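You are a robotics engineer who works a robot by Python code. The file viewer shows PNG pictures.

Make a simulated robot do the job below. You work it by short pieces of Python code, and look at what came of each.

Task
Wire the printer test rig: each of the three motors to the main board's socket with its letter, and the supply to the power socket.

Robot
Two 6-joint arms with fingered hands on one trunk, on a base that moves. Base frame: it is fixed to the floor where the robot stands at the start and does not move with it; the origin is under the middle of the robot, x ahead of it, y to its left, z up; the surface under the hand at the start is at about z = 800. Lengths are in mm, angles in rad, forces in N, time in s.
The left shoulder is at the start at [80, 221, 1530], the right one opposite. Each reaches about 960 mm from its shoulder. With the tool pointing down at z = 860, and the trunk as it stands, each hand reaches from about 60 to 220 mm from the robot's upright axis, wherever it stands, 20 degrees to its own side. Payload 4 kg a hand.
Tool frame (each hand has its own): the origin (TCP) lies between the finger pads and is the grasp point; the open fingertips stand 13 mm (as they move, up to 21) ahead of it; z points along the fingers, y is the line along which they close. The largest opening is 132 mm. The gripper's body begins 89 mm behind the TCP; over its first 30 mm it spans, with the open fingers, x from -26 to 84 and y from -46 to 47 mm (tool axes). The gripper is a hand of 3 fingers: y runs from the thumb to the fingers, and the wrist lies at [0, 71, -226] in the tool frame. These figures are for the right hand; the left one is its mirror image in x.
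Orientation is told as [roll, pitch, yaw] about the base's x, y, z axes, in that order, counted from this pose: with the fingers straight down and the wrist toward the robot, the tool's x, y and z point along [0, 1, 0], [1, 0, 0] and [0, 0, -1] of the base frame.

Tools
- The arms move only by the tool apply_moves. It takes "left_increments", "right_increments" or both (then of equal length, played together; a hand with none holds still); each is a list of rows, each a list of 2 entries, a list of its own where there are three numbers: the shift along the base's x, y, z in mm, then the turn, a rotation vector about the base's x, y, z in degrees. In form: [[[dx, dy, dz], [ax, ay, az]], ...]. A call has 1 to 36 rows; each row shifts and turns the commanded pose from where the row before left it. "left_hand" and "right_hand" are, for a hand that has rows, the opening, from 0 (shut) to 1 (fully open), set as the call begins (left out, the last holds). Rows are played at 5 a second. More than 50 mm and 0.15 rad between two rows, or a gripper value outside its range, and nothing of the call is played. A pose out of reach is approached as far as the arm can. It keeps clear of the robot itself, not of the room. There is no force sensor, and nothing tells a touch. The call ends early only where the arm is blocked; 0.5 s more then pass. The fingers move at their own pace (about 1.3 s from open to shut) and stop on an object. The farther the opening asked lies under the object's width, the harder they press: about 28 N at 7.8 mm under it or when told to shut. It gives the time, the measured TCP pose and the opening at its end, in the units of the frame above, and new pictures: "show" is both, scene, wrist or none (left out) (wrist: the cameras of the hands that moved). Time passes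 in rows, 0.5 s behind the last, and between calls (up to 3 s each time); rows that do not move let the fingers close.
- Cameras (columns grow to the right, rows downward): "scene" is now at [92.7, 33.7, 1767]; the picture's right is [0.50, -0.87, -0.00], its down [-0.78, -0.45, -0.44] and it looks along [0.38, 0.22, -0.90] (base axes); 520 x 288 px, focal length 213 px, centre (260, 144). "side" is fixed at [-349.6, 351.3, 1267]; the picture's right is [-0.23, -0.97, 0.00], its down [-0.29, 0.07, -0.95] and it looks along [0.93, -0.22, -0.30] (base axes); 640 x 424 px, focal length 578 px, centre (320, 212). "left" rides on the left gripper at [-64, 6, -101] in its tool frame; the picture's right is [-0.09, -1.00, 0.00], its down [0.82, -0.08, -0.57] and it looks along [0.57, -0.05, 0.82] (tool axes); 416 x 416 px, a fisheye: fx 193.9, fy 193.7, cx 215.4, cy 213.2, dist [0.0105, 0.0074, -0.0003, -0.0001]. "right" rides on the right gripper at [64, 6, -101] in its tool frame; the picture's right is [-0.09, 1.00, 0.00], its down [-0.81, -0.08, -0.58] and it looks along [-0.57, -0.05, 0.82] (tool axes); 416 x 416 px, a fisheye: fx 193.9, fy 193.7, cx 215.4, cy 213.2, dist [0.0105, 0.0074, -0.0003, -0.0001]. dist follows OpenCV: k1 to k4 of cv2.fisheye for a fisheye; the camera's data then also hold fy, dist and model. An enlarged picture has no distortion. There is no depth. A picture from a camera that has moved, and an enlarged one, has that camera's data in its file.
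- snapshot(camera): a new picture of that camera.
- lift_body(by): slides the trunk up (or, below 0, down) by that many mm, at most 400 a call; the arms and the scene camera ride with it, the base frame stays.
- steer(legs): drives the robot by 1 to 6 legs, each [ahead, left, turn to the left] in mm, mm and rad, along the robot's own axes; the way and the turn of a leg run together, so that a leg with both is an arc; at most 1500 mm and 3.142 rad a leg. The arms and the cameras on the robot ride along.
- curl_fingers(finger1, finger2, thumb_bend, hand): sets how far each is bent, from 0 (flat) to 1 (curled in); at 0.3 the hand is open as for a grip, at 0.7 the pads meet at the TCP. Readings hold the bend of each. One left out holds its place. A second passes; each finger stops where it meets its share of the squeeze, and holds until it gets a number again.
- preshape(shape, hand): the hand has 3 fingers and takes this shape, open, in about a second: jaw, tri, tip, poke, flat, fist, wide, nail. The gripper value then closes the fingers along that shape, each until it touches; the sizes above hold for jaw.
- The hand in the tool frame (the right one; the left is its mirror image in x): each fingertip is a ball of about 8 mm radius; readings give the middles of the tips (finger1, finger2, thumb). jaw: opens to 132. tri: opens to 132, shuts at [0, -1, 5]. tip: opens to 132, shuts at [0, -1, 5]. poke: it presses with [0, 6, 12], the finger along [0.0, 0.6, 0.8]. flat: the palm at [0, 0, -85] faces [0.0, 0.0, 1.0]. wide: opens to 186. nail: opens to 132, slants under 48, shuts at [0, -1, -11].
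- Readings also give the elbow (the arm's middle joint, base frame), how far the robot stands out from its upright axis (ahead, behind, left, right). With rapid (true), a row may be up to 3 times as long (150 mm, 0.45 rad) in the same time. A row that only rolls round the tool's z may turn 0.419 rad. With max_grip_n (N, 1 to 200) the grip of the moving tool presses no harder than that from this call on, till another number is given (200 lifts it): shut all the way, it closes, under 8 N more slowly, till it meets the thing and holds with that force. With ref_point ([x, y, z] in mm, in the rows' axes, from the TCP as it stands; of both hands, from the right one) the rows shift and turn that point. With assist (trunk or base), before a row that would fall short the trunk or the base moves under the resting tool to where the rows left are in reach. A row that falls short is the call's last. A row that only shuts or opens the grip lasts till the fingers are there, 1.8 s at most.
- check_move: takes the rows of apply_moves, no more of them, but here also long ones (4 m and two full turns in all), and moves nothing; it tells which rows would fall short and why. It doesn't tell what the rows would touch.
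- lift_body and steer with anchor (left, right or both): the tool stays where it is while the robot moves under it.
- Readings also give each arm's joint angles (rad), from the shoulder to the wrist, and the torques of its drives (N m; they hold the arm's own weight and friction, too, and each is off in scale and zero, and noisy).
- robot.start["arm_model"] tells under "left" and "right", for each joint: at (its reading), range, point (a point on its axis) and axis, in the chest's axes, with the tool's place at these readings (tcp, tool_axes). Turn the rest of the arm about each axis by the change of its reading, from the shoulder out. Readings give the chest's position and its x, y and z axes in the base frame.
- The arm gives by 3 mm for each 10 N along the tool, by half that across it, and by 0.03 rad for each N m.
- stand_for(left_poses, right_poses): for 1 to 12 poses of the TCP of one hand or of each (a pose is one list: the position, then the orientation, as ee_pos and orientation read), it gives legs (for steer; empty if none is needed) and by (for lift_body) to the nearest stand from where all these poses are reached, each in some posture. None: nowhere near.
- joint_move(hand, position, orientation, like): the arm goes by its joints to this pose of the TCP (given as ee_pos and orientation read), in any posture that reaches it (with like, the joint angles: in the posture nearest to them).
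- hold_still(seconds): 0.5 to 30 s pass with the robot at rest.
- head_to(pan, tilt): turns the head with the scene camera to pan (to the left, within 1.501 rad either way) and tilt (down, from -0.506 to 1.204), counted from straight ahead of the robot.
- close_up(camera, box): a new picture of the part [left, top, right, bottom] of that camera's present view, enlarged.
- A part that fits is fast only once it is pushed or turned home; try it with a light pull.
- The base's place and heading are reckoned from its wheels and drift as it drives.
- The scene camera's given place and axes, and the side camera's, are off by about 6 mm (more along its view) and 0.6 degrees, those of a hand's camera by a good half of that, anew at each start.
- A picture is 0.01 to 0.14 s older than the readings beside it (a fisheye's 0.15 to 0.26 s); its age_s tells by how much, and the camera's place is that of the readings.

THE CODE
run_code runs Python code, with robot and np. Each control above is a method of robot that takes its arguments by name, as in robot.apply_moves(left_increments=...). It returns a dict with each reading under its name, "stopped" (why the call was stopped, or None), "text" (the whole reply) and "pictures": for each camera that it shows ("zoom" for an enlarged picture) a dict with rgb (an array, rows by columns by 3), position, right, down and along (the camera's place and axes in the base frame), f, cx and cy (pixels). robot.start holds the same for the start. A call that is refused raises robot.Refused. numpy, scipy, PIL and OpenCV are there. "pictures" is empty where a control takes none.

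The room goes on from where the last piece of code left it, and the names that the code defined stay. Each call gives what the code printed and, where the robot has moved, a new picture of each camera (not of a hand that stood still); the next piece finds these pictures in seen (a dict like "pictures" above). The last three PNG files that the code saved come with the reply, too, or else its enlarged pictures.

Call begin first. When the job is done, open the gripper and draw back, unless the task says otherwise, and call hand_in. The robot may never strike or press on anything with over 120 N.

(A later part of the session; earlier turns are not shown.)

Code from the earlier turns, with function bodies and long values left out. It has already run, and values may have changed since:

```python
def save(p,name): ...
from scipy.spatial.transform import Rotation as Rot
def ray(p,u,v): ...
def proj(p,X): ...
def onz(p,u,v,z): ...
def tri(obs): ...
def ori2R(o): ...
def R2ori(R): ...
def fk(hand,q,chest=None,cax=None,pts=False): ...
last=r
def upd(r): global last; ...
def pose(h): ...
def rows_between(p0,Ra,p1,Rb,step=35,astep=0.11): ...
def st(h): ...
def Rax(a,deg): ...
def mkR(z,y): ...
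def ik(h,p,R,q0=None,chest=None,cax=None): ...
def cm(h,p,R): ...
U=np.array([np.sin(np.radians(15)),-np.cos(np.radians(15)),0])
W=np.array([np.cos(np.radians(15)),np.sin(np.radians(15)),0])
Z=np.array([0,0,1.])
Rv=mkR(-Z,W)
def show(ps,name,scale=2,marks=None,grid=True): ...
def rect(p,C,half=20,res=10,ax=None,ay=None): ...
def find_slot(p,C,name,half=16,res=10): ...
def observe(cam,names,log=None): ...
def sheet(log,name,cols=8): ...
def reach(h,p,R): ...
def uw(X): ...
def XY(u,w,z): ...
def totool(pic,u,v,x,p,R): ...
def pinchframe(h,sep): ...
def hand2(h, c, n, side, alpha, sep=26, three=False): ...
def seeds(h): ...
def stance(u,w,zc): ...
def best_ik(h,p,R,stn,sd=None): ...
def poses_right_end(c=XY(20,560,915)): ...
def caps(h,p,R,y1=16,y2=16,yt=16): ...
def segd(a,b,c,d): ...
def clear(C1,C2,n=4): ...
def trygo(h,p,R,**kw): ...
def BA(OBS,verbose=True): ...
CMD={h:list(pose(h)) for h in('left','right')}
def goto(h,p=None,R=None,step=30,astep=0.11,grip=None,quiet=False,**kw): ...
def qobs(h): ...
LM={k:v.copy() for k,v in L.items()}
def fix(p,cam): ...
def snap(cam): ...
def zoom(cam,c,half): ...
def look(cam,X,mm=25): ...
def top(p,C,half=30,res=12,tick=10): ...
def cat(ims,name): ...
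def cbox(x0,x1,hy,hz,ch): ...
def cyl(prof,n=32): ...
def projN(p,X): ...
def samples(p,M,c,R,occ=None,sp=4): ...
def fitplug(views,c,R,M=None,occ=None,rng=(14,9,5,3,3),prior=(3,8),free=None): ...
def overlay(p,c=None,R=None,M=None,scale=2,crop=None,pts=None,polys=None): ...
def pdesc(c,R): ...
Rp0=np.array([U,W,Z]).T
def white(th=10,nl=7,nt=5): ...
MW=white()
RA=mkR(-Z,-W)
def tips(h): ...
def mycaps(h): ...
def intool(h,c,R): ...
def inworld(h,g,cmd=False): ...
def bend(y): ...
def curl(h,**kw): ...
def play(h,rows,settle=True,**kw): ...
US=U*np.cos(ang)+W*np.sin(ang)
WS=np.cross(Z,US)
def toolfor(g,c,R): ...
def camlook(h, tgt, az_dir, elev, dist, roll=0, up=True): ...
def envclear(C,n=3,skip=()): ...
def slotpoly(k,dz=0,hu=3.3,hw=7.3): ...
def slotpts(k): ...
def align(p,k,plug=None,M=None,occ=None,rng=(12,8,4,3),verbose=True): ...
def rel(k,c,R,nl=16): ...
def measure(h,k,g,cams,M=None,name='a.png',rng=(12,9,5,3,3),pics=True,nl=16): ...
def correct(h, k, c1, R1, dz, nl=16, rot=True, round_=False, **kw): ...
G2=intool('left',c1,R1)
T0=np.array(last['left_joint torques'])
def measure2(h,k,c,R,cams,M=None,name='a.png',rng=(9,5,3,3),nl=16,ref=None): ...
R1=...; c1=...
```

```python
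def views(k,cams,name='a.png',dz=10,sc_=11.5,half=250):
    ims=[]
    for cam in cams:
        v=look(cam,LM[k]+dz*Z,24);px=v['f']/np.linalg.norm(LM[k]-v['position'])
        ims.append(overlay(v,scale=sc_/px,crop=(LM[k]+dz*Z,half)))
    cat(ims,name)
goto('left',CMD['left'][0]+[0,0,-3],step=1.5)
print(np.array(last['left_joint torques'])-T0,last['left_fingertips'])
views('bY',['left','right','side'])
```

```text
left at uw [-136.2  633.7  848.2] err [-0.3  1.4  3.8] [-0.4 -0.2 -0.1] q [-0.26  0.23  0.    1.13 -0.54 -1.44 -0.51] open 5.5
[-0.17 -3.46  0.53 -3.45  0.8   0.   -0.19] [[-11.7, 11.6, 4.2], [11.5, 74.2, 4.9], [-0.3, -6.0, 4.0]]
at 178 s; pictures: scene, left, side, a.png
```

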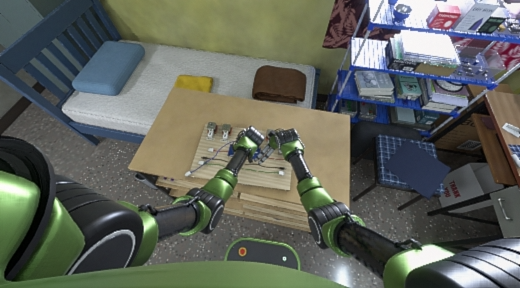

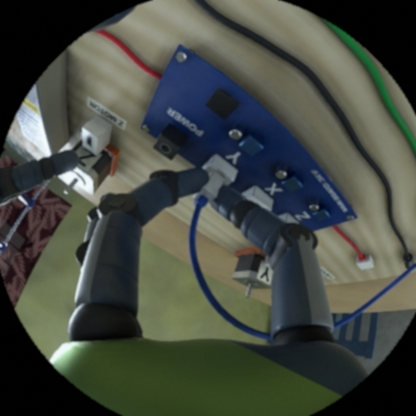

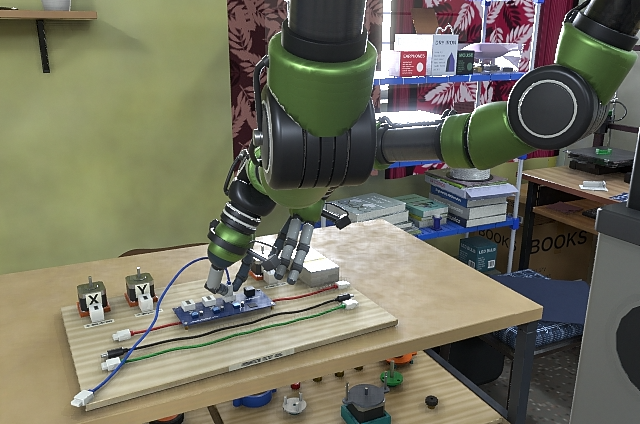

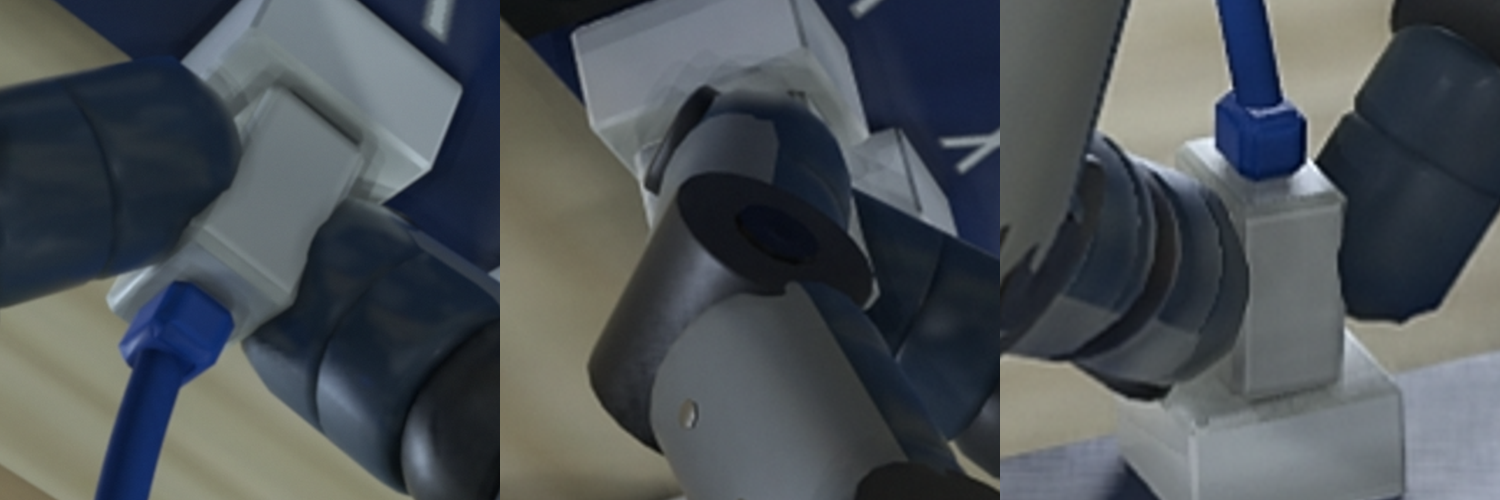

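```python
goto('left',CMD['left'][0]+[0,0,-1.5],step=1.5)
print(np.array(last['left_joint torques'])-T0,last['left_fingertips'])
views('bY',['left','side'],'a.png',sc_=14)
goto('left',CMD['left'][0]+[0,0,5],step=1.5)
print(np.array(last['left_joint torques'])-T0,last['left_fingertips'])
goto('left',CMD['left'][0]+[0,0,1.8],step=1.5)
print(np.array(last['left_joint torques'])-T0,last['left_fingertips'])
views('bY',['left','side'],'b.png',sc_=14)
```

```text
left at uw [-136.4  633.7  847.8] err [-0.5  1.4  4.9] [-0.4 -0.4 -0.1] q [-0.26  0.24  0.    1.13 -0.54 -1.44 -0.5 ] open 5.5
[-0.63 -4.64  0.72 -4.23  1.15  0.03 -0.35] [[-11.7, 11.6, 4.2], [11.5, 74.2, 4.9], [0.2, -5.4, 2.5]]
left at uw [-136.3  633.8  848.5] err [-0.4  1.4  0.6] [-0.4 -0.3 -0. ] q [-0.26  0.23  0.    1.14 -0.54 -1.45 -0.51] open 6.0
[-0.44 -1.5   0.36 -1.69  0.26 -0.13 -0.09] [[-11.7, 11.6, 4.2], [11.5, 74.2, 4.9], [0.3, -6.1, 3.5]]
left at uw [-136.8  634.9  848.7] err [-0.9  2.6 -1. ] [-0.3 -0.2 -0. ] q [-0.26  0.23  0.    1.14 -0.54 -1.45 -0.51] open 6.1
[ 0.68  1.01  0.22  0.01 -0.05  0.21  0.07] [[-11.7, 11.6, 4.2], [11.5, 74.2, 4.9], [0.3, -6.1, 3.5]]
at 182 s; pictures: scene, side, a.png, b.png
```

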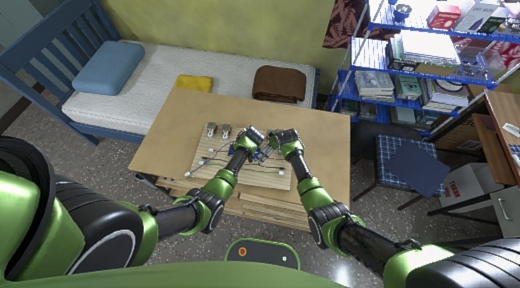

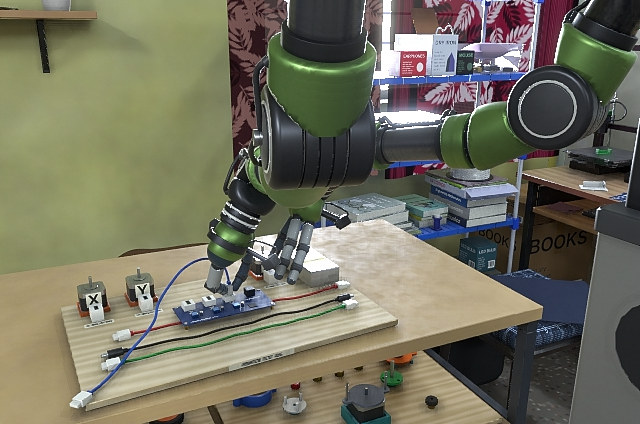

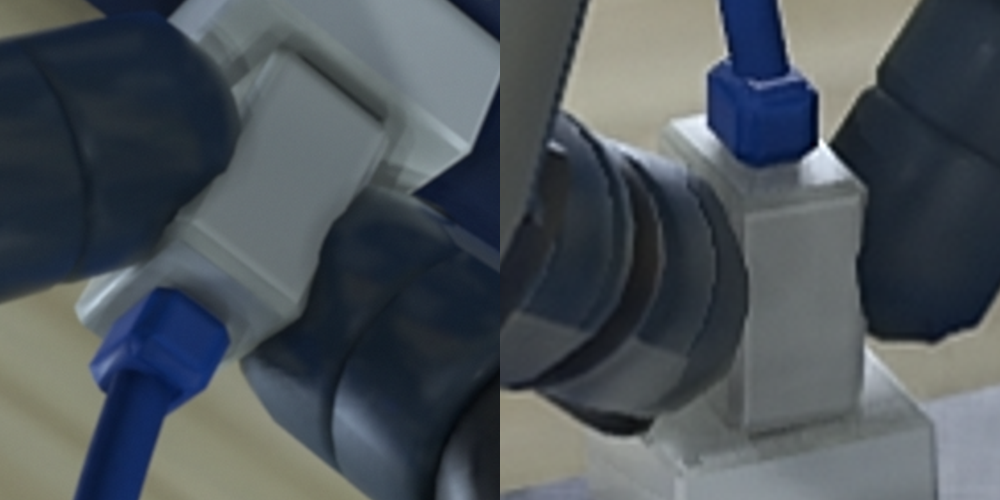

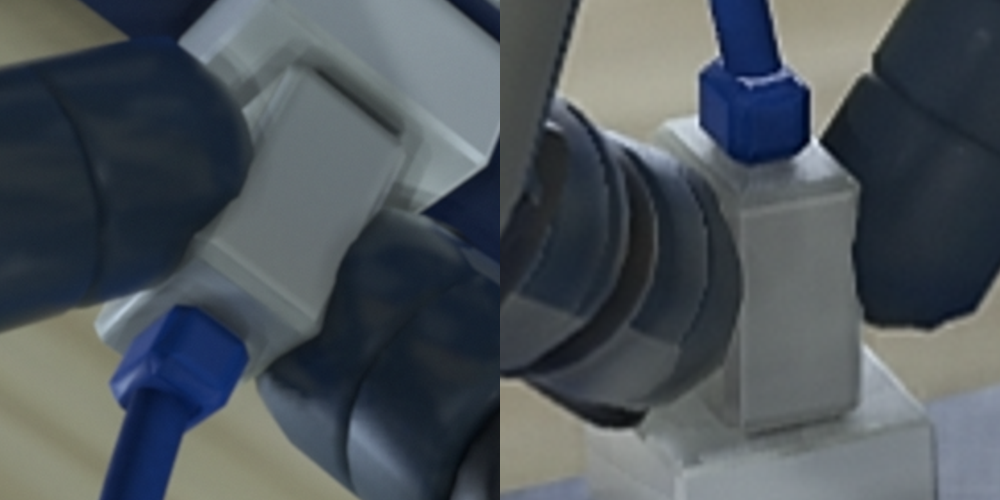

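```python
goto('left',CMD['left'][0]+[0,0,1.5],step=1.5)
print(np.array(last['left_joint torques'])-T0)
views('bY',['left','side'],'a.png',sc_=14)
goto('left',CMD['left'][0]+[0,0,-3.5],step=1.5)
curl('left',finger1=bend(19),thumb_bend=bend(19));upd(robot.hold_still(seconds=0.5))
goto('left',CMD['left'][0]+XY(0,-12,10),step=6)
goto('left',CMD['left'][0]+XY(0,-55,30),step=12)
views('bY',['left','right','side'],'b.png')
```

```text
left at uw [-136.6  634.3  850.4] err [-0.7  1.9 -0.8] [-0.2 -0.1 -0.1] q [-0.26  0.23  0.    1.15 -0.54 -1.46 -0.51] open 6.2
[ 0.33  4.3   0.63  2.48 -0.54  0.37  0.33]
left at uw [-137.3  633.1  848.8] err [-1.4  0.8  1.1] [-0.2 -0.3 -0. ] q [-0.26  0.23  0.    1.14 -0.54 -1.45 -0.51] open 6.0
left tips [[-11.4, 20.3, 4.7], [11.5, 74.2, 4.9], [-1.0, -19.3, 4.1]] [0.63, 0.3, 0.65]
left at uw [-135.8  621.1  857.7] err [0.2 0.8 0. ] [-0.3 -0.2 -0.1] q [-0.27  0.18  0.    1.23 -0.54 -1.49 -0.52] open 27.0
left at uw [-135.7  565.6  887.9] err [0.2 0.3 0.2] [-0.3 -0.2 -0.1] q [-0.31  0.02  0.    1.52 -0.53 -1.62 -0.56] open 27.0
at 191 s; pictures: scene, left, side, a.png, b.png
```

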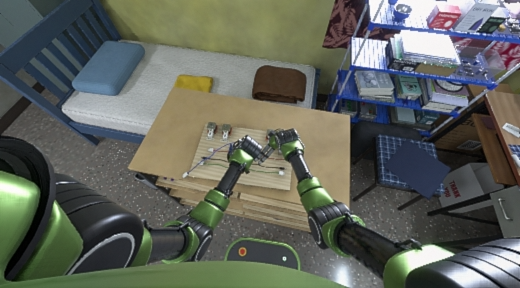

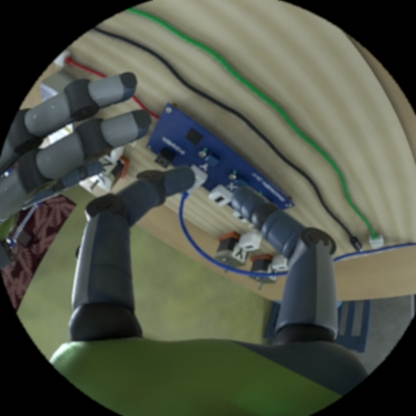

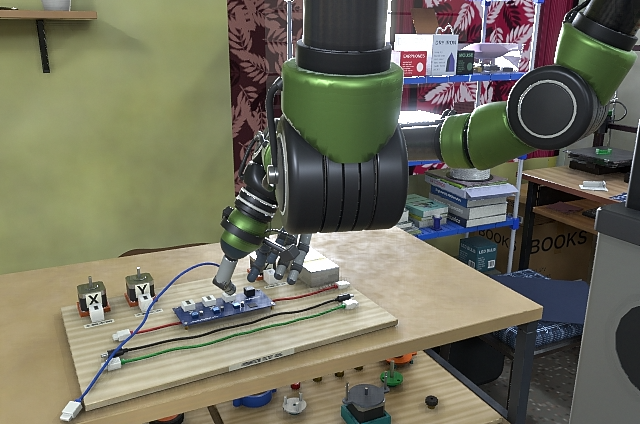

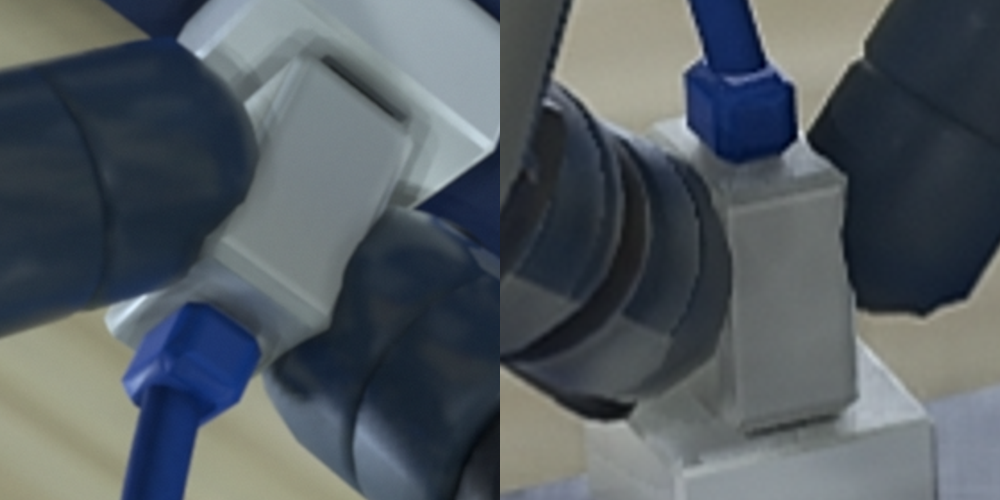

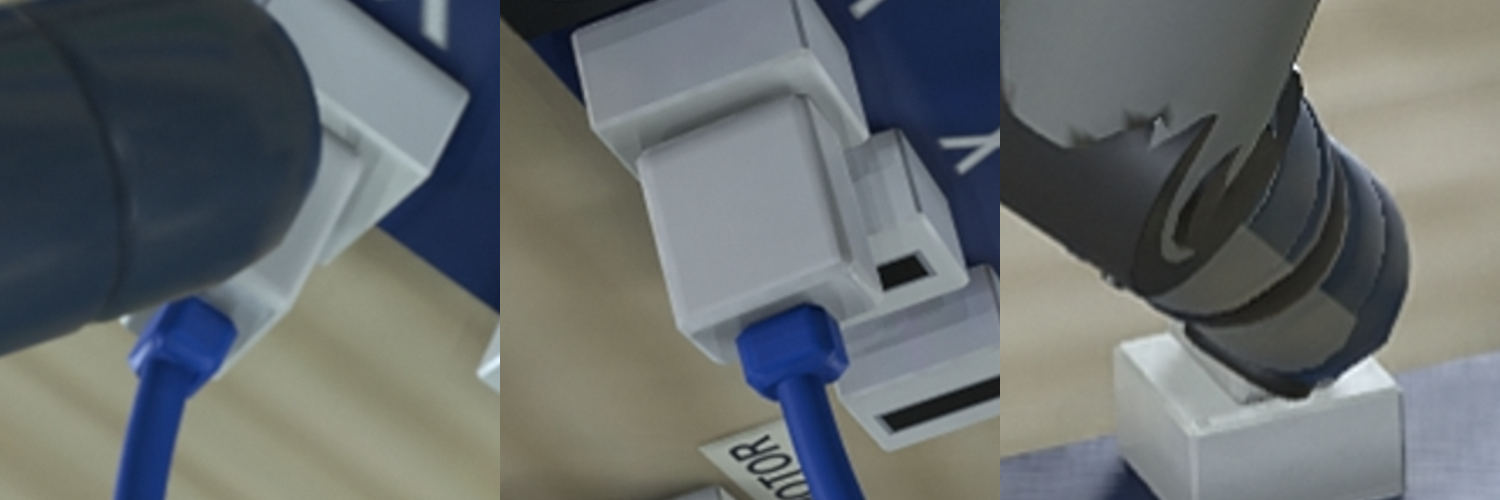

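```python
goto('left',CMD['left'][0]+XY(0,-10,70),step=20)
goto('right',CMD['right'][0]+XY(20,0,70),step=20)
trygo('left',XY(-300,540,990),Rax(U,22)@Rv@Rax([0,1,0],-30),grip=1.0)
trygo('right',XY(-30,600,960),mkR(-Z,-W)@Rax([0,1,0],20))
zr=look('right',XY(-20,600,815),125);zl=look('left',XY(-300,560,815),170)
top(zr,XY(-20,600,815),125,4,20).save('a.png');top(zl,XY(-290,560,815),165,3.2,20).save('b.png')
print(uw(zr['position']),uw(zl['position']))
```

```text
left at uw [-136.2  556.3  956.9] err [-0.2  1.  -0.8] [-0.3 -0.2 -0.1] q [-0.32 -0.01  0.    1.76 -0.55 -1.8  -0.65] open 27.0
right at uw [-23.8 615.  946.2] err [-0.9 -0.4  0.8] [-0.2  0.  -0.2] q [-0.37  0.23  0.    1.4  -0.02 -0.96 -2.29] open 132.1
NO: left hand would fall short: row 5, 6, 7, 8, 9 (row 5: joint 5 at its end (1 is at the shoulder); short by 10.0 mm and 0.07 rad; no clear posture reaches the last pose from here; it does with the base 318.0 mm ahead and 318.0 to the left; it does with the tool turned by [0.349, -0.244, 0.314] rad about the base axes; with assist the robot looks for a place from which the rows are in reach)
NO: right hand would fall short: row 5, 6, 7 (row 5: the arm would meet the other arm; short by 3.0 mm and 0.122 rad; the last pose is in reach with the trunk moved by -150.0 mm; with assist the robot looks for a place from which the rows are in reach)
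[  82.501  590.614 1010.309] [-101.793  461.406 1023.994]
at 195 s; pictures: scene, right, left, side, a.png, b.png
```

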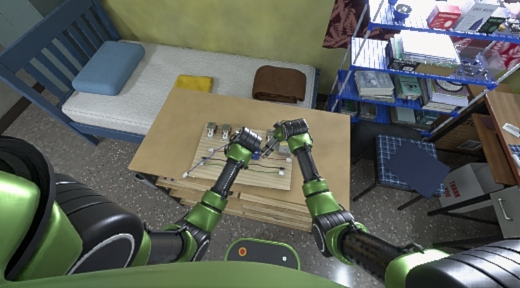

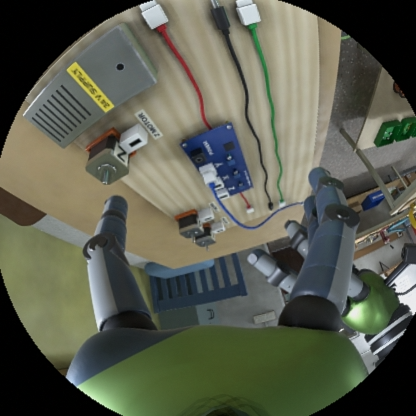

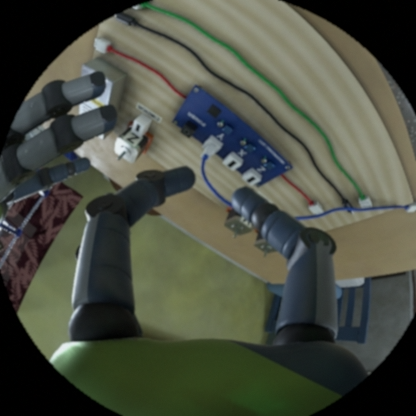

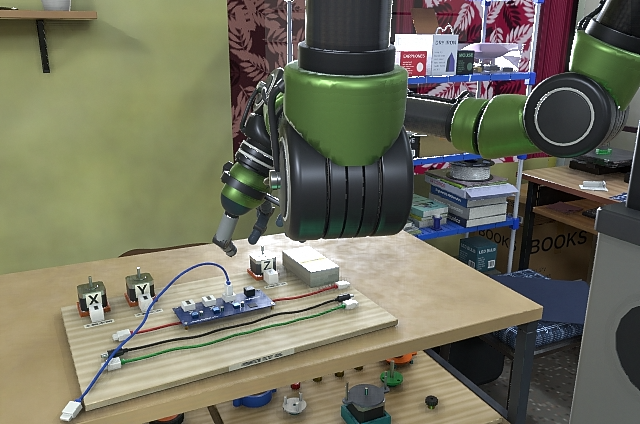

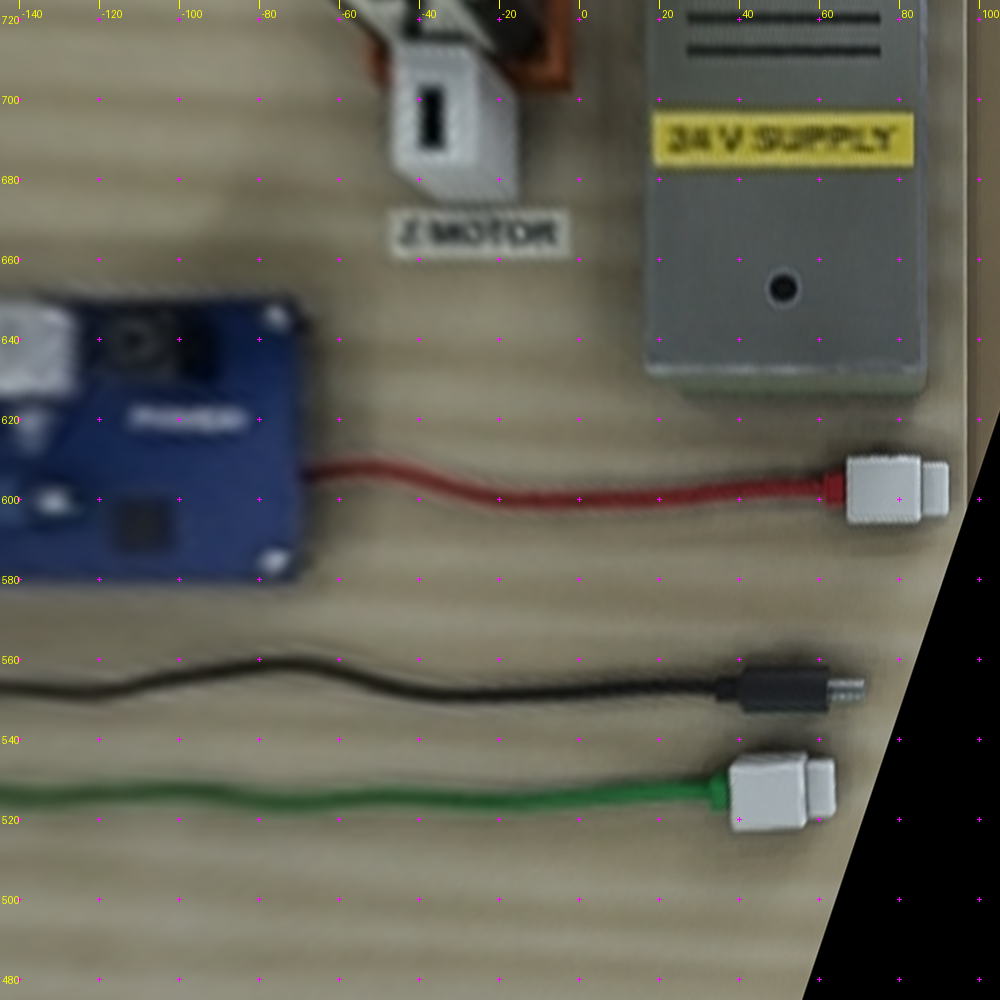

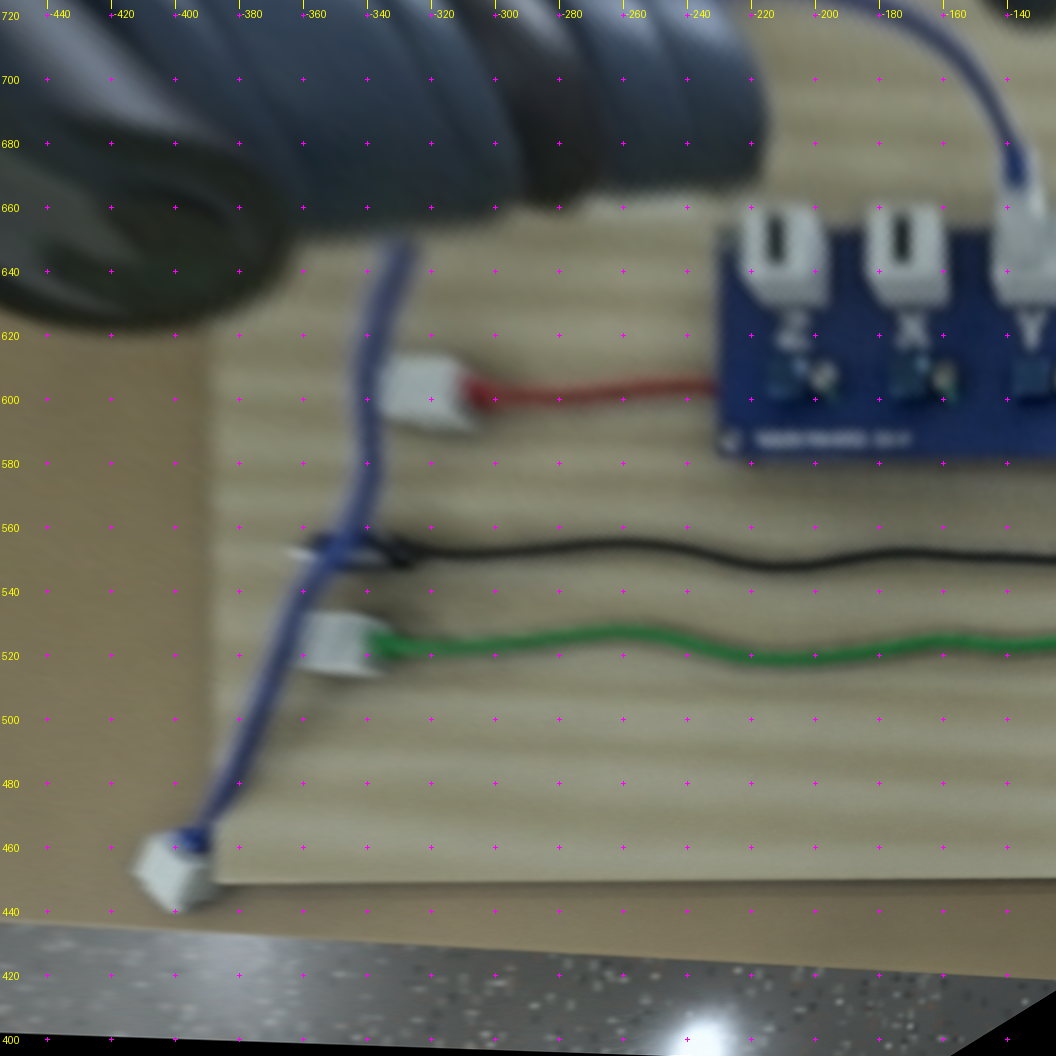

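```python
trygo('left',XY(-330,500,975),Rax(U,28)@Rax(Z,-45)@Rv)
trygo('right',XY(40,560,930),mkR(-Z,-W)@Rax([0,1,0],30))
trygo('right',XY(45,545,880),mkR(-Z,-W)@Rax([0,1,0],30),grip=0.8)
zb=look('right',XY(52,540,818),30);sb=look('side',XY(52,550,818))
top(zb,XY(52,540,817.5),30,16).save('a.png')
zr_=look('right',XY(70,600,818),30)
cr,Rr_,qf=fitplug([zr_],XY(76,602.5,817),Rp0,prior=(1,3));print('red',pdesc(cr,Rr_),qf)
cg,Rg,qf=fitplug([zb],XY(48,526,817),Rp0,prior=(1,3));print('green',pdesc(cg,Rg),qf)
```

```text
left at uw [-330.4  499.6  974.3] err [-0.4 -0.4 -0.7] [ 0.1 -0.2 -0.1] q [ 0.24 -0.14  0.    1.95 -0.47 -1.71 -1.  ] open 27.0
right at uw [ 38.4 560.5 931.6] err [-1.6  0.5  1.6] [-0.2 -0.1 -0.1] q [-0.7   0.29  0.    1.24 -0.83 -1.3  -2.49] open 132.1
right at uw [ 43.8 545.1 880.7] err [-1.2  0.1  0.7] [-0.2 -0.1 -0.1] q [-0.72  0.28  0.    1.1  -0.87 -1.21 -2.36] open 106.1
red c [ 77.2 603.2 816.4] n [1.    0.005 0.013] a [-0.005  1.    -0.002] b [-0.013  0.002  1.   ] (106, 0.4, 0.96)
green c [ 49.  527.9 816.1] n [0.998 0.046 0.031] a [-0.047  0.999  0.012] b [-0.03  -0.013  0.999] (122, 0.02, 0.97)
at 202 s; pictures: scene, right, left, side, a.png
```

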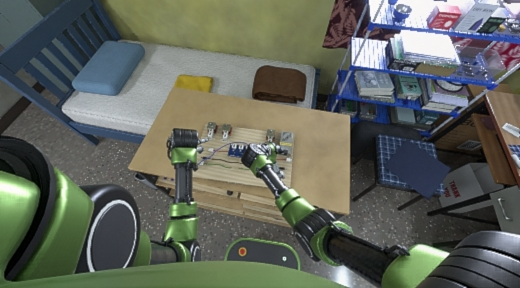

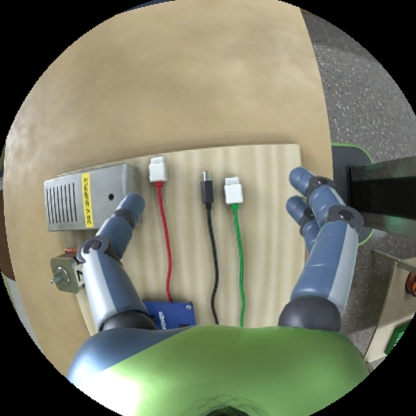

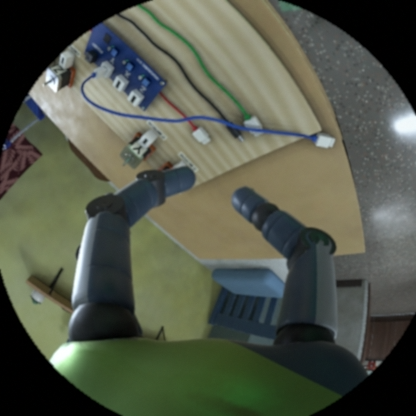

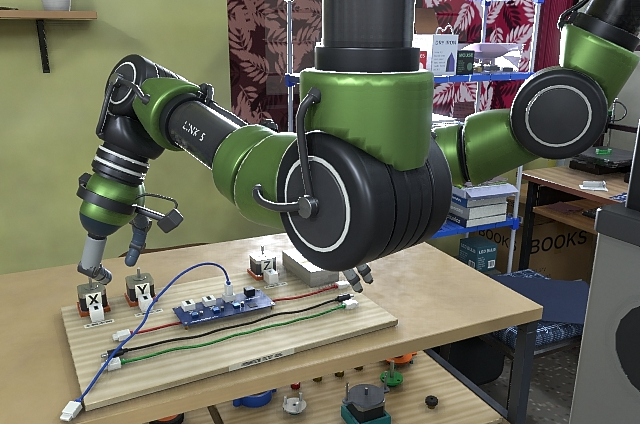

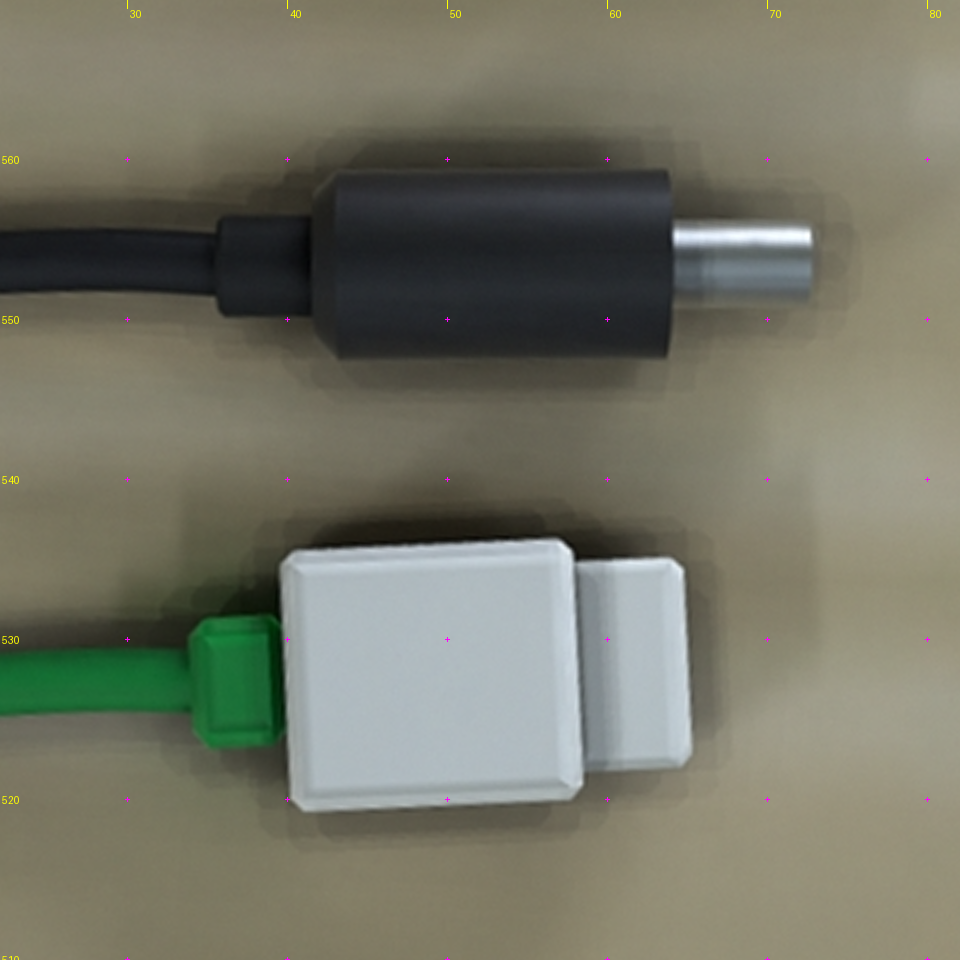

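```python
goto('right',XY(33,519.5,870),RA,grip=26/132)
goto('right',XY(33,519.5,838),RA);print([uw(t).round(1) for t in tips('right')])
p,_=pose('right');CMD['right'][0]=CMD['right'][0]+0  # keep
goto('right',XY(32.5,519.3,827.5),RA,step=4)
z1=look('right',XY(45,525,818),40)
goto('right',XY(40,508,827.5),RA,step=4)
goto('right',XY(46,472,827.5),RA,step=7)
z2=look('right',XY(48,485,818),40)
goto('right',XY(46,475,827.5),RA,quiet=True)
goto('right',XY(46,475,850),RA,step=8)
cat([overlay(z1,scale=1.3),overlay(z2,scale=1.3)],'a.png')
```

```text
right at uw [ 34.  520.5 870.9] err [1.  1.  0.9] [-0.3  0.1 -0.1] q [-0.56  0.03  0.    1.48 -0.44 -0.94 -2.42] open 26.4
right at uw [ 33.3 518.8 837.8] err [ 0.3 -0.7 -0.2] [-0.3  0.1 -0.1] q [-0.56  0.05  0.    1.36 -0.48 -0.86 -2.37] open 25.5
[array([ 45.6, 497.5, 833.4]), array([ 20.5, 499.1, 832.5]), array([ 33.9, 541.1, 833.7])]
right at uw [ 32.  519.5 829.1] err [-0.5  0.2  1.6] [-0.3  0.1 -0.1] q [-0.56  0.06  0.    1.32 -0.49 -0.83 -2.34] open 25.5
right at uw [ 38.8 509.9 828.5] err [-1.2  1.9  1. ] [-0.3  0.1 -0.1] q [-0.56  0.02  0.    1.36 -0.49 -0.83 -2.35] open 25.5
right at uw [ 45.3 472.2 829.2] err [-0.7  0.2  1.7] [-0.3  0.1 -0.1] q [-0.6  -0.07  0.    1.46 -0.51 -0.86 -2.31] open 25.5
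right at uw [ 45.8 474.8 851.1] err [-0.2 -0.2  1.1] [-0.3  0.1 -0.1] q [-0.6  -0.08  0.    1.54 -0.48 -0.92 -2.35] open 25.2
at 214 s; pictures: scene, right, side, a.png
```

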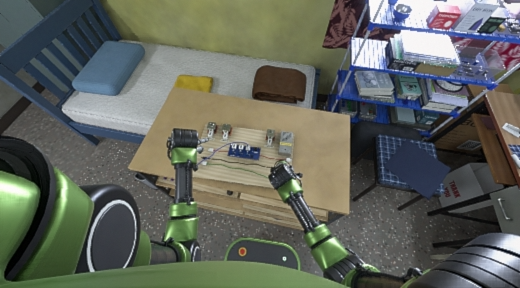

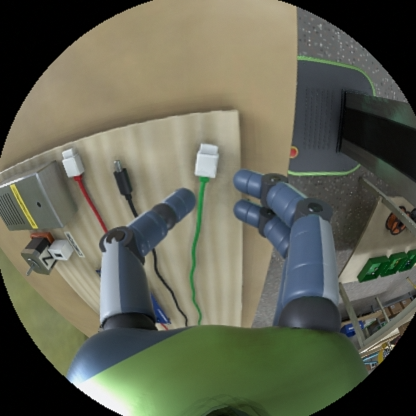

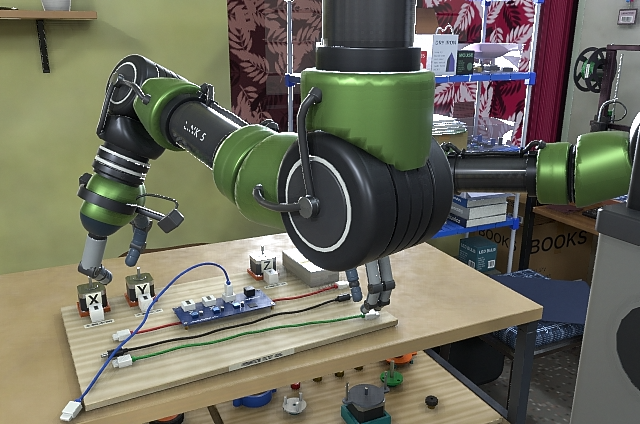

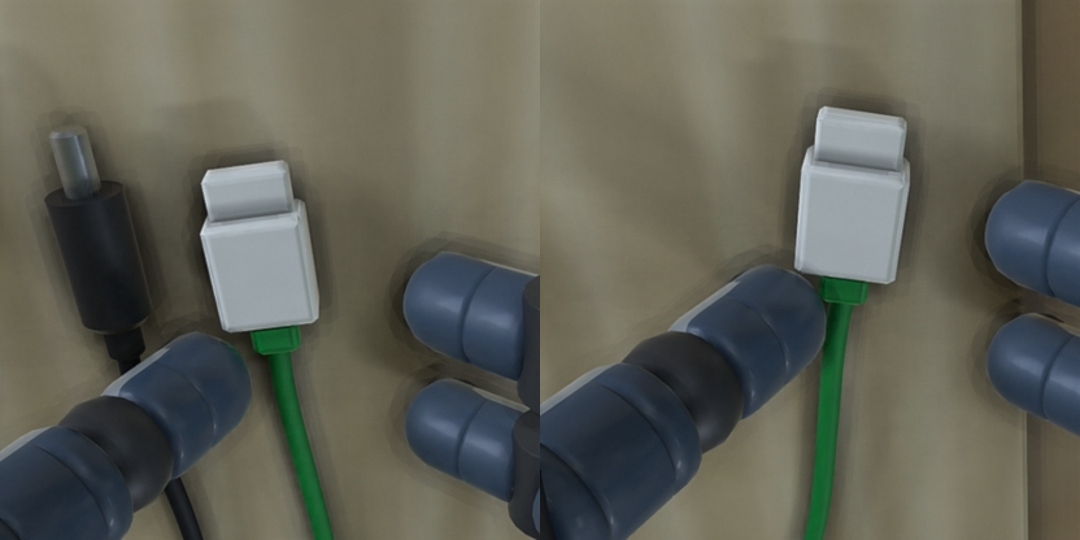

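```python
CMD['right'][0]=CMD['right'][0]+XY(-0.5,0.2,1.1)
MB=[cyl([(-11.1,3.8),(-9.3,5.75),(11.1,5.75)]),cyl([(10.5,2.5),(19.6,2.5),(20.1,2.1)]),cyl([(-17,2.7),(-16.5,3.1),(-10.5,3.1)])]
def envq(h): return np.array(last[h+'_joint torques'])
goto('right',XY(52.6,553.5,850),RA,grip=26/132)
goto('right',XY(52.6,553.5,830),RA,step=5)
T0=envq('right')
for z in(827,825.5,824):
    goto('right',XY(52.6,553.5,z),RA);print((envq('right')-T0).round(1),last['right_fingertips'])
z1=look('right',XY(52,553,818),32)
overlay(z1,scale=1.5,pts=tips('right')).save('a.png')
```

```text
right at uw [ 52.3 553.8 850. ] err [-0.3  0.3  0. ] [-0.3  0.1 -0.1] q [-0.48  0.1   0.    1.34 -0.41 -0.84 -2.48] open 25.1
right at uw [ 51.3 554.5 830.8] err [-1.3  1.   0.8] [-0.3  0.1 -0.1] q [-0.48  0.11  0.    1.26 -0.44 -0.78 -2.44] open 25.1
right at uw [ 51.2 554.8 826.7] err [-1.4  1.3 -0.3] [-0.3  0.1 -0.1] q [-0.48  0.12  0.    1.25 -0.44 -0.78 -2.44] open 25.1
[ 0.   0.1  0.  -0.4  0.  -0.1 -0. ] [[12.3, 21.2, 4.5], [-12.8, 19.7, 5.3], [0.6, -22.4, 4.0]]
right at uw [ 52.4 554.6 826.3] err [-0.2  1.1  0.8] [-0.3  0.1 -0.1] q [-0.48  0.12  0.    1.24 -0.44 -0.77 -2.44] open 26.1
[ 0.6 -0.4 -0.  -1.   0.  -0.2 -0. ] [[12.3, 21.2, 4.5], [-12.8, 19.7, 5.3], [0.6, -22.4, 4.0]]
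right at uw [ 52.3 555.1 826.2] err [-0.3  1.6  2.2] [-0.2 -0.2  0. ] q [-0.48  0.12  0.    1.24 -0.45 -0.77 -2.43] open 25.7
[-0.7 -2.5  0.1 -2.3  0.4 -0.3  0.2] [[12.3, 21.2, 4.5], [-12.8, 19.7, 5.3], [-0.6, -20.9, 3.8]]
at 221 s; pictures: scene, right, side, a.png
```

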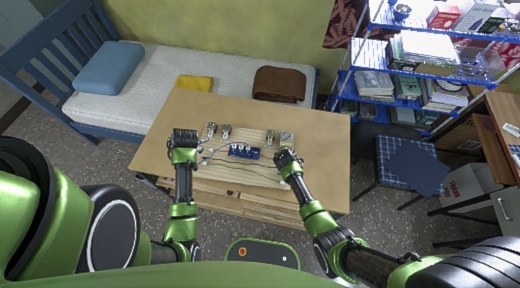

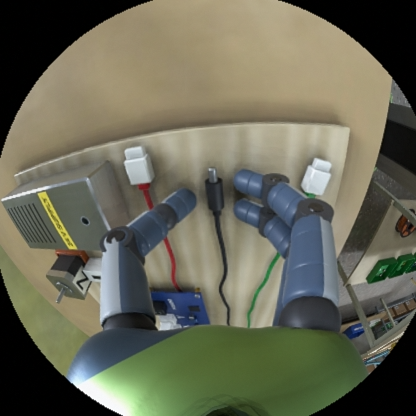

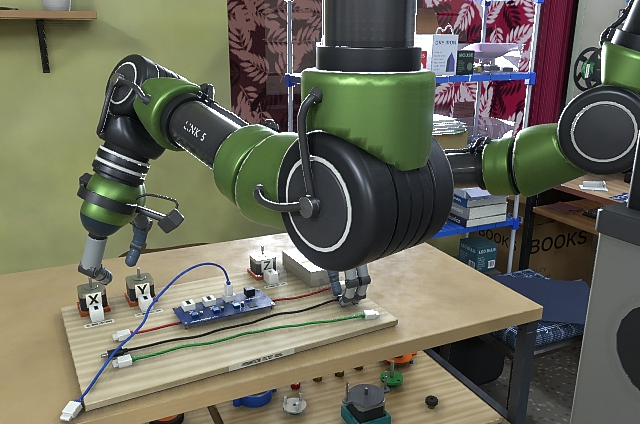

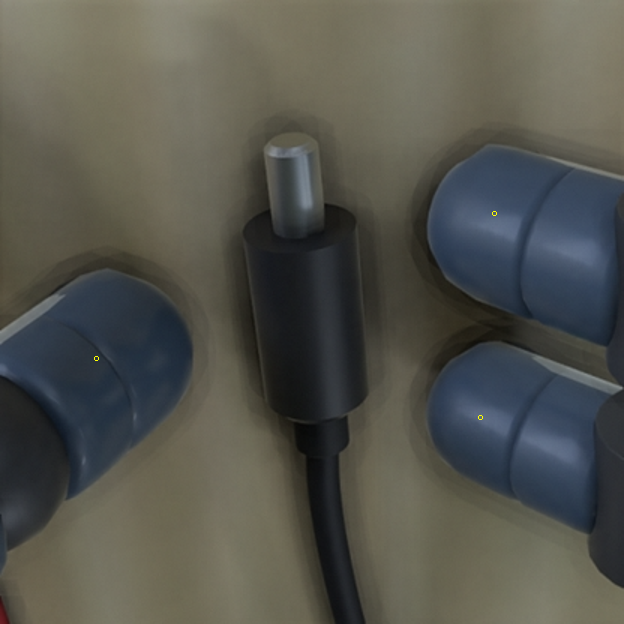

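```python
goto('right',XY(52.6,553.2,825.8),RA)
play('right',[[[0,0,0],[0,0,0]]]*2,right_hand=0.0,max_grip_n=15)
print(last['right_fingertips'],last['right_opening'])
z1=look('right',XY(52,553,818),32)
goto('right',CMD['right'][0]+[0,0,10],step=4)
print(last['right_fingertips'],last['right_opening'])
z2=look('right',XY(52,553,828),32)
cat([overlay(z1,scale=1.3),overlay(z2,scale=1.3)],'a.png')
```

```text
right at uw [ 51.6 553.3 827.2] err [-1.   0.1  1.4] [-0.3 -0.1  0. ] q [-0.48  0.11  0.    1.25 -0.44 -0.77 -2.43] open 25.8
[[12.0, 10.0, 5.6], [-12.0, 10.2, 4.1], [-0.1, -11.1, 2.3]] 7.3
right at uw [ 52.6 555.  836.9] err [0.  1.8 1.1] [-0.2 -0.  -0.1] q [-0.48  0.1   0.    1.29 -0.43 -0.8  -2.45] open 0.0
[[11.8, 4.2, 4.6], [-11.0, 4.0, 4.1], [-0.1, -4.2, 2.9]] 0.0
at 226 s; pictures: scene, right, side, a.png
```

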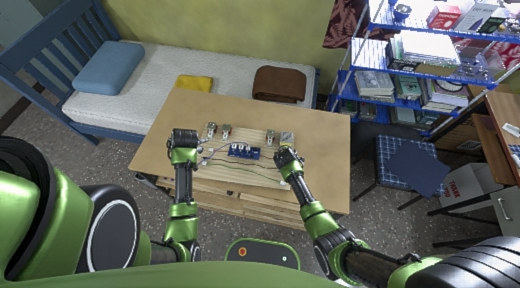

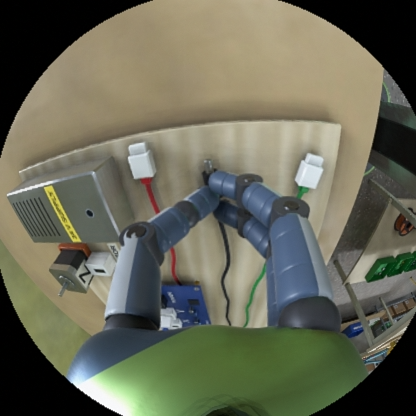

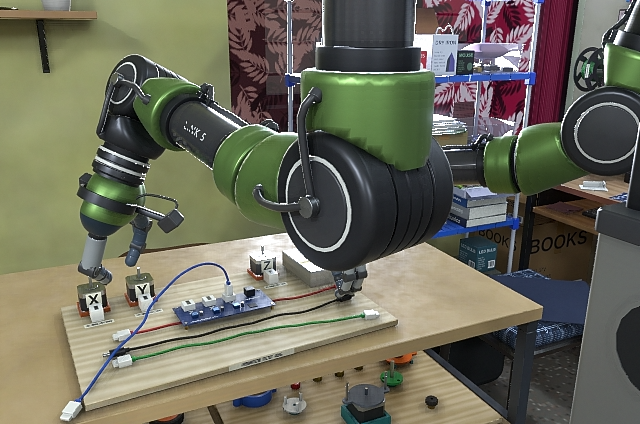

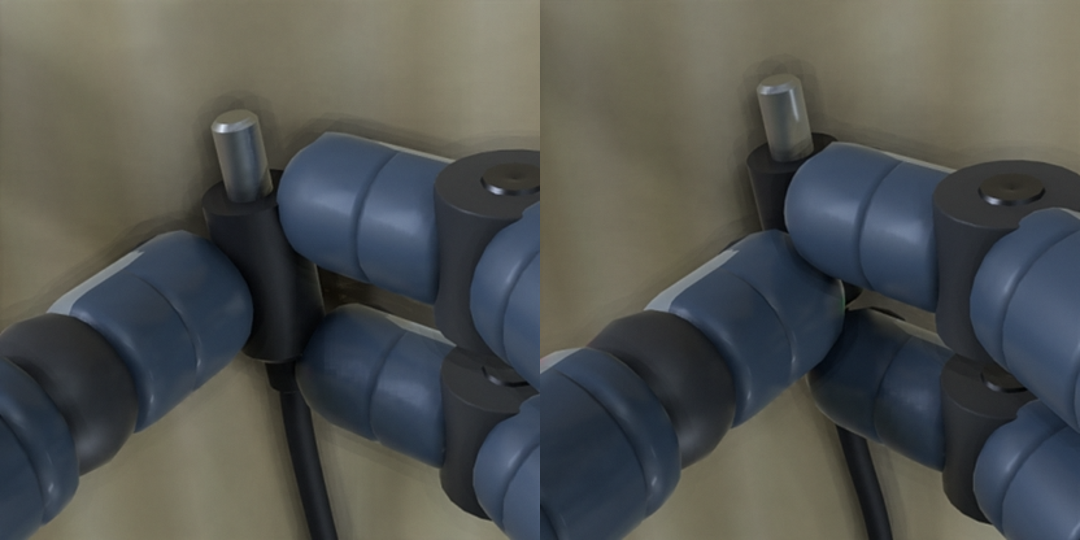

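```python
goto('right',XY(52.6,553,885),RA,step=15)
upd(robot.preshape(shape='nail',hand='right'))
play('right',[[[0,0,0],[0,0,0]]]*2,right_hand=22/132)
goto('right',XY(52.6,553,835),RA,step=15)
Rp0=np.array([U,W,Z]).T
z1=look('right',XY(52,553,818),32)
cb,Rb,qf=fitplug([z1],XY(52.6,553.5,817.7),Rp0,MB,occ=mycaps('right'),prior=(1,4));print(pdesc(cb,Rb),qf,last['right_fingertips'])
goto('right',np.r_[cb[:2],815],RA,step=5)
T0=envq('right')
for z in(812,810.5,809):
    goto('right',np.r_[cb[:2],z],RA);print((envq('right')-T0).round(1),last['right_fingertips'])
z2=look('right',XY(52,553,818),32)
cat([overlay(z1,cb,Rb,MB,scale=1.3),overlay(z2,scale=1.3,pts=tips('right'))],'a.png')
```

```text
right at uw [ 51.9 553.1 885.2] err [-0.7  0.1  0.2] [-0.2 -0.  -0.1] q [-0.48  0.08  0.    1.47 -0.38 -0.94 -2.53] open 0.0
right at uw [ 52.8 552.6 835.7] err [ 0.2 -0.4  0.7] [-0.2 -0.  -0.1] q [-0.48  0.1   0.    1.28 -0.43 -0.8  -2.45] open 21.6
c [ 53.  554.2 814.8] n [0.994 0.082 0.072] a [-0.061  0.963 -0.262] b [-0.091  0.256  0.962] (117, 0.47, 0.74) [[12.0, 18.6, -9.6], [-11.5, 18.8, -10.5], [-0.1, -20.0, -12.2]]
right at uw [ 52.  556.2 814.2] err [-1.   2.  -0.8] [-0.2 -0.  -0.1] q [-0.47  0.13  0.    1.19 -0.46 -0.73 -2.41] open 21.6
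right at uw [ 53.  555.9 812.3] err [-0.   1.7  0.3] [-0.2 -0.  -0.1] q [-0.47  0.13  0.    1.18 -0.46 -0.73 -2.41] open 21.6
[ 0.4 -0.1 -0.2 -0.3 -0.   0.1  0. ] [[12.0, 18.6, -9.6], [-11.5, 18.8, -10.5], [-0.1, -20.0, -12.2]]
right at uw [ 52.1 556.3 810.7] err [-1.   2.1  0.2] [-0.2 -0.  -0.1] q [-0.47  0.14  0.    1.17 -0.47 -0.72 -2.4 ] open 21.7
[ 0.  -1.  -0.2 -0.8  0.2 -0.   0.1] [[12.0, 18.6, -9.6], [-11.5, 18.8, -10.5], [-0.1, -20.0, -12.2]]
right at uw [ 52.1 556.4 810.3] err [-0.9  2.2  1.3] [ 0.  -0.1  0. ] q [-0.47  0.14  0.    1.17 -0.47 -0.72 -2.4 ] open 21.8
[-1.  -2.8  0.  -1.9  0.3 -0.2  0.1] [[12.0, 18.6, -9.6], [-11.5, 18.8, -10.5], [-0.1, -20.0, -12.2]]
at 240 s; pictures: scene, right, side, a.png
```

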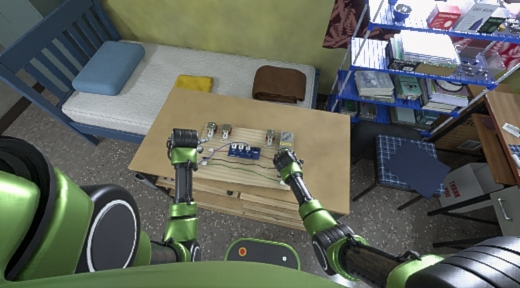

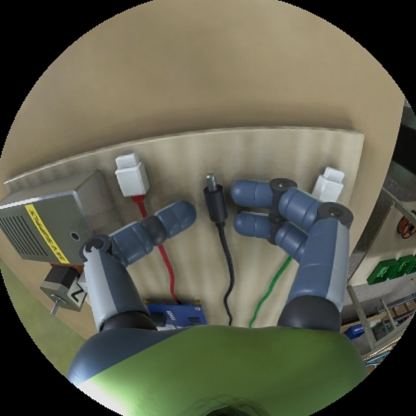

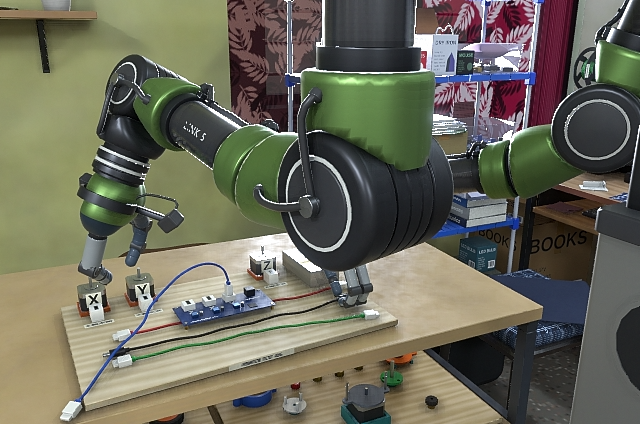

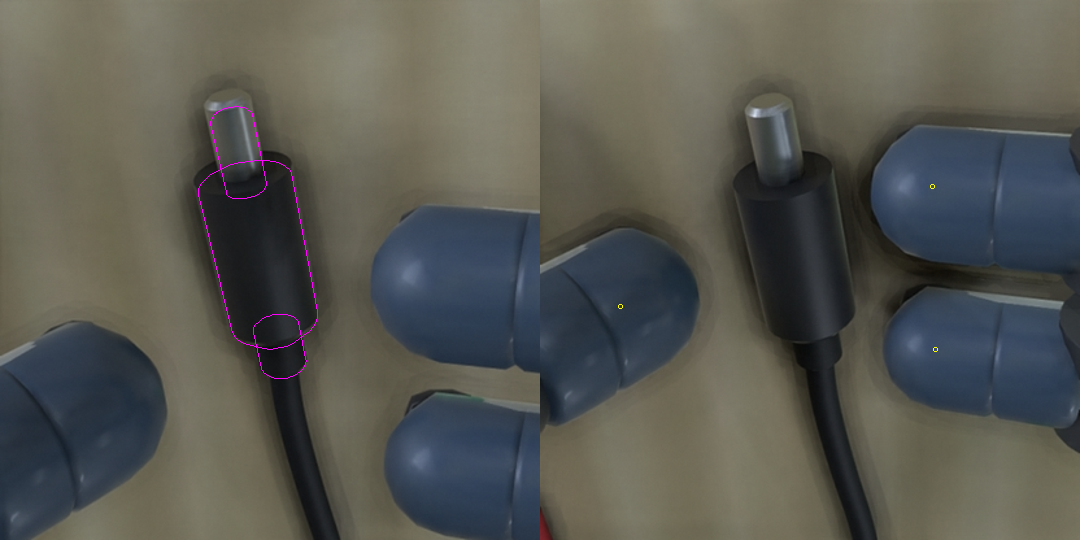

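```python
Rt=Rax(U,-3)@RA if (Rax(U,-3)@W)[2]<0 else Rax(U,3)@RA
pc=XY(53,553.3,821)
goto('right',pc+Rt@np.array([0,0,10.5])+[0,0,-0.3],Rt)
print((envq('right')-T0).round(1),[uw(t).round(1) for t in tips('right')])
play('right',[[[0,0,0],[0,0,0]]]*3,right_hand=0.0,max_grip_n=5)
print(last['right_fingertips'],last['right_opening'],[uw(t).round(1) for t in tips('right')])
z1=look('right',XY(52,553,818),32)
goto('right',CMD['right'][0]+[0,0,12],step=6)
print(last['right_fingertips'],last['right_opening'])
z2=look('right',XY(52,553,830),32)
cat([overlay(z1,scale=1.3),overlay(z2,scale=1.3)],'a.png')
```

```text
right at uw [ 51.4 553.2 810.7] err [-1.6  0.5  0.5] [ 0.2 -0.3 -0. ] q [-0.46  0.16  0.    1.15 -0.41 -0.75 -2.45] open 21.2
[ 0.2 -1.3  0.2 -1.8  0.3 -0.4  0. ] [array([ 63.5, 535.1, 821.1]), array([ 40. , 534.9, 822.1]), array([ 51.4, 573.8, 822. ])]
[[11.6, 10.0, -10.8], [-12.2, 9.9, -10.6], [0.3, -12.3, -11.5]] 5.5 [array([ 64.7, 544.6, 822.6]), array([ 40.9, 544.7, 822.4]), array([ 53.4, 566.9, 822.2])]
right at uw [ 51.7 553.7 821.9] err [-1.3  0.9 -0.3] [-0.  -0.2  0. ] q [-0.46  0.14  0.    1.21 -0.39 -0.79 -2.48] open 5.2
[[11.6, 10.0, -10.8], [-12.2, 9.9, -10.6], [0.3, -12.3, -11.5]] 5.2
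at 245 s; pictures: scene, right, side, a.png
```

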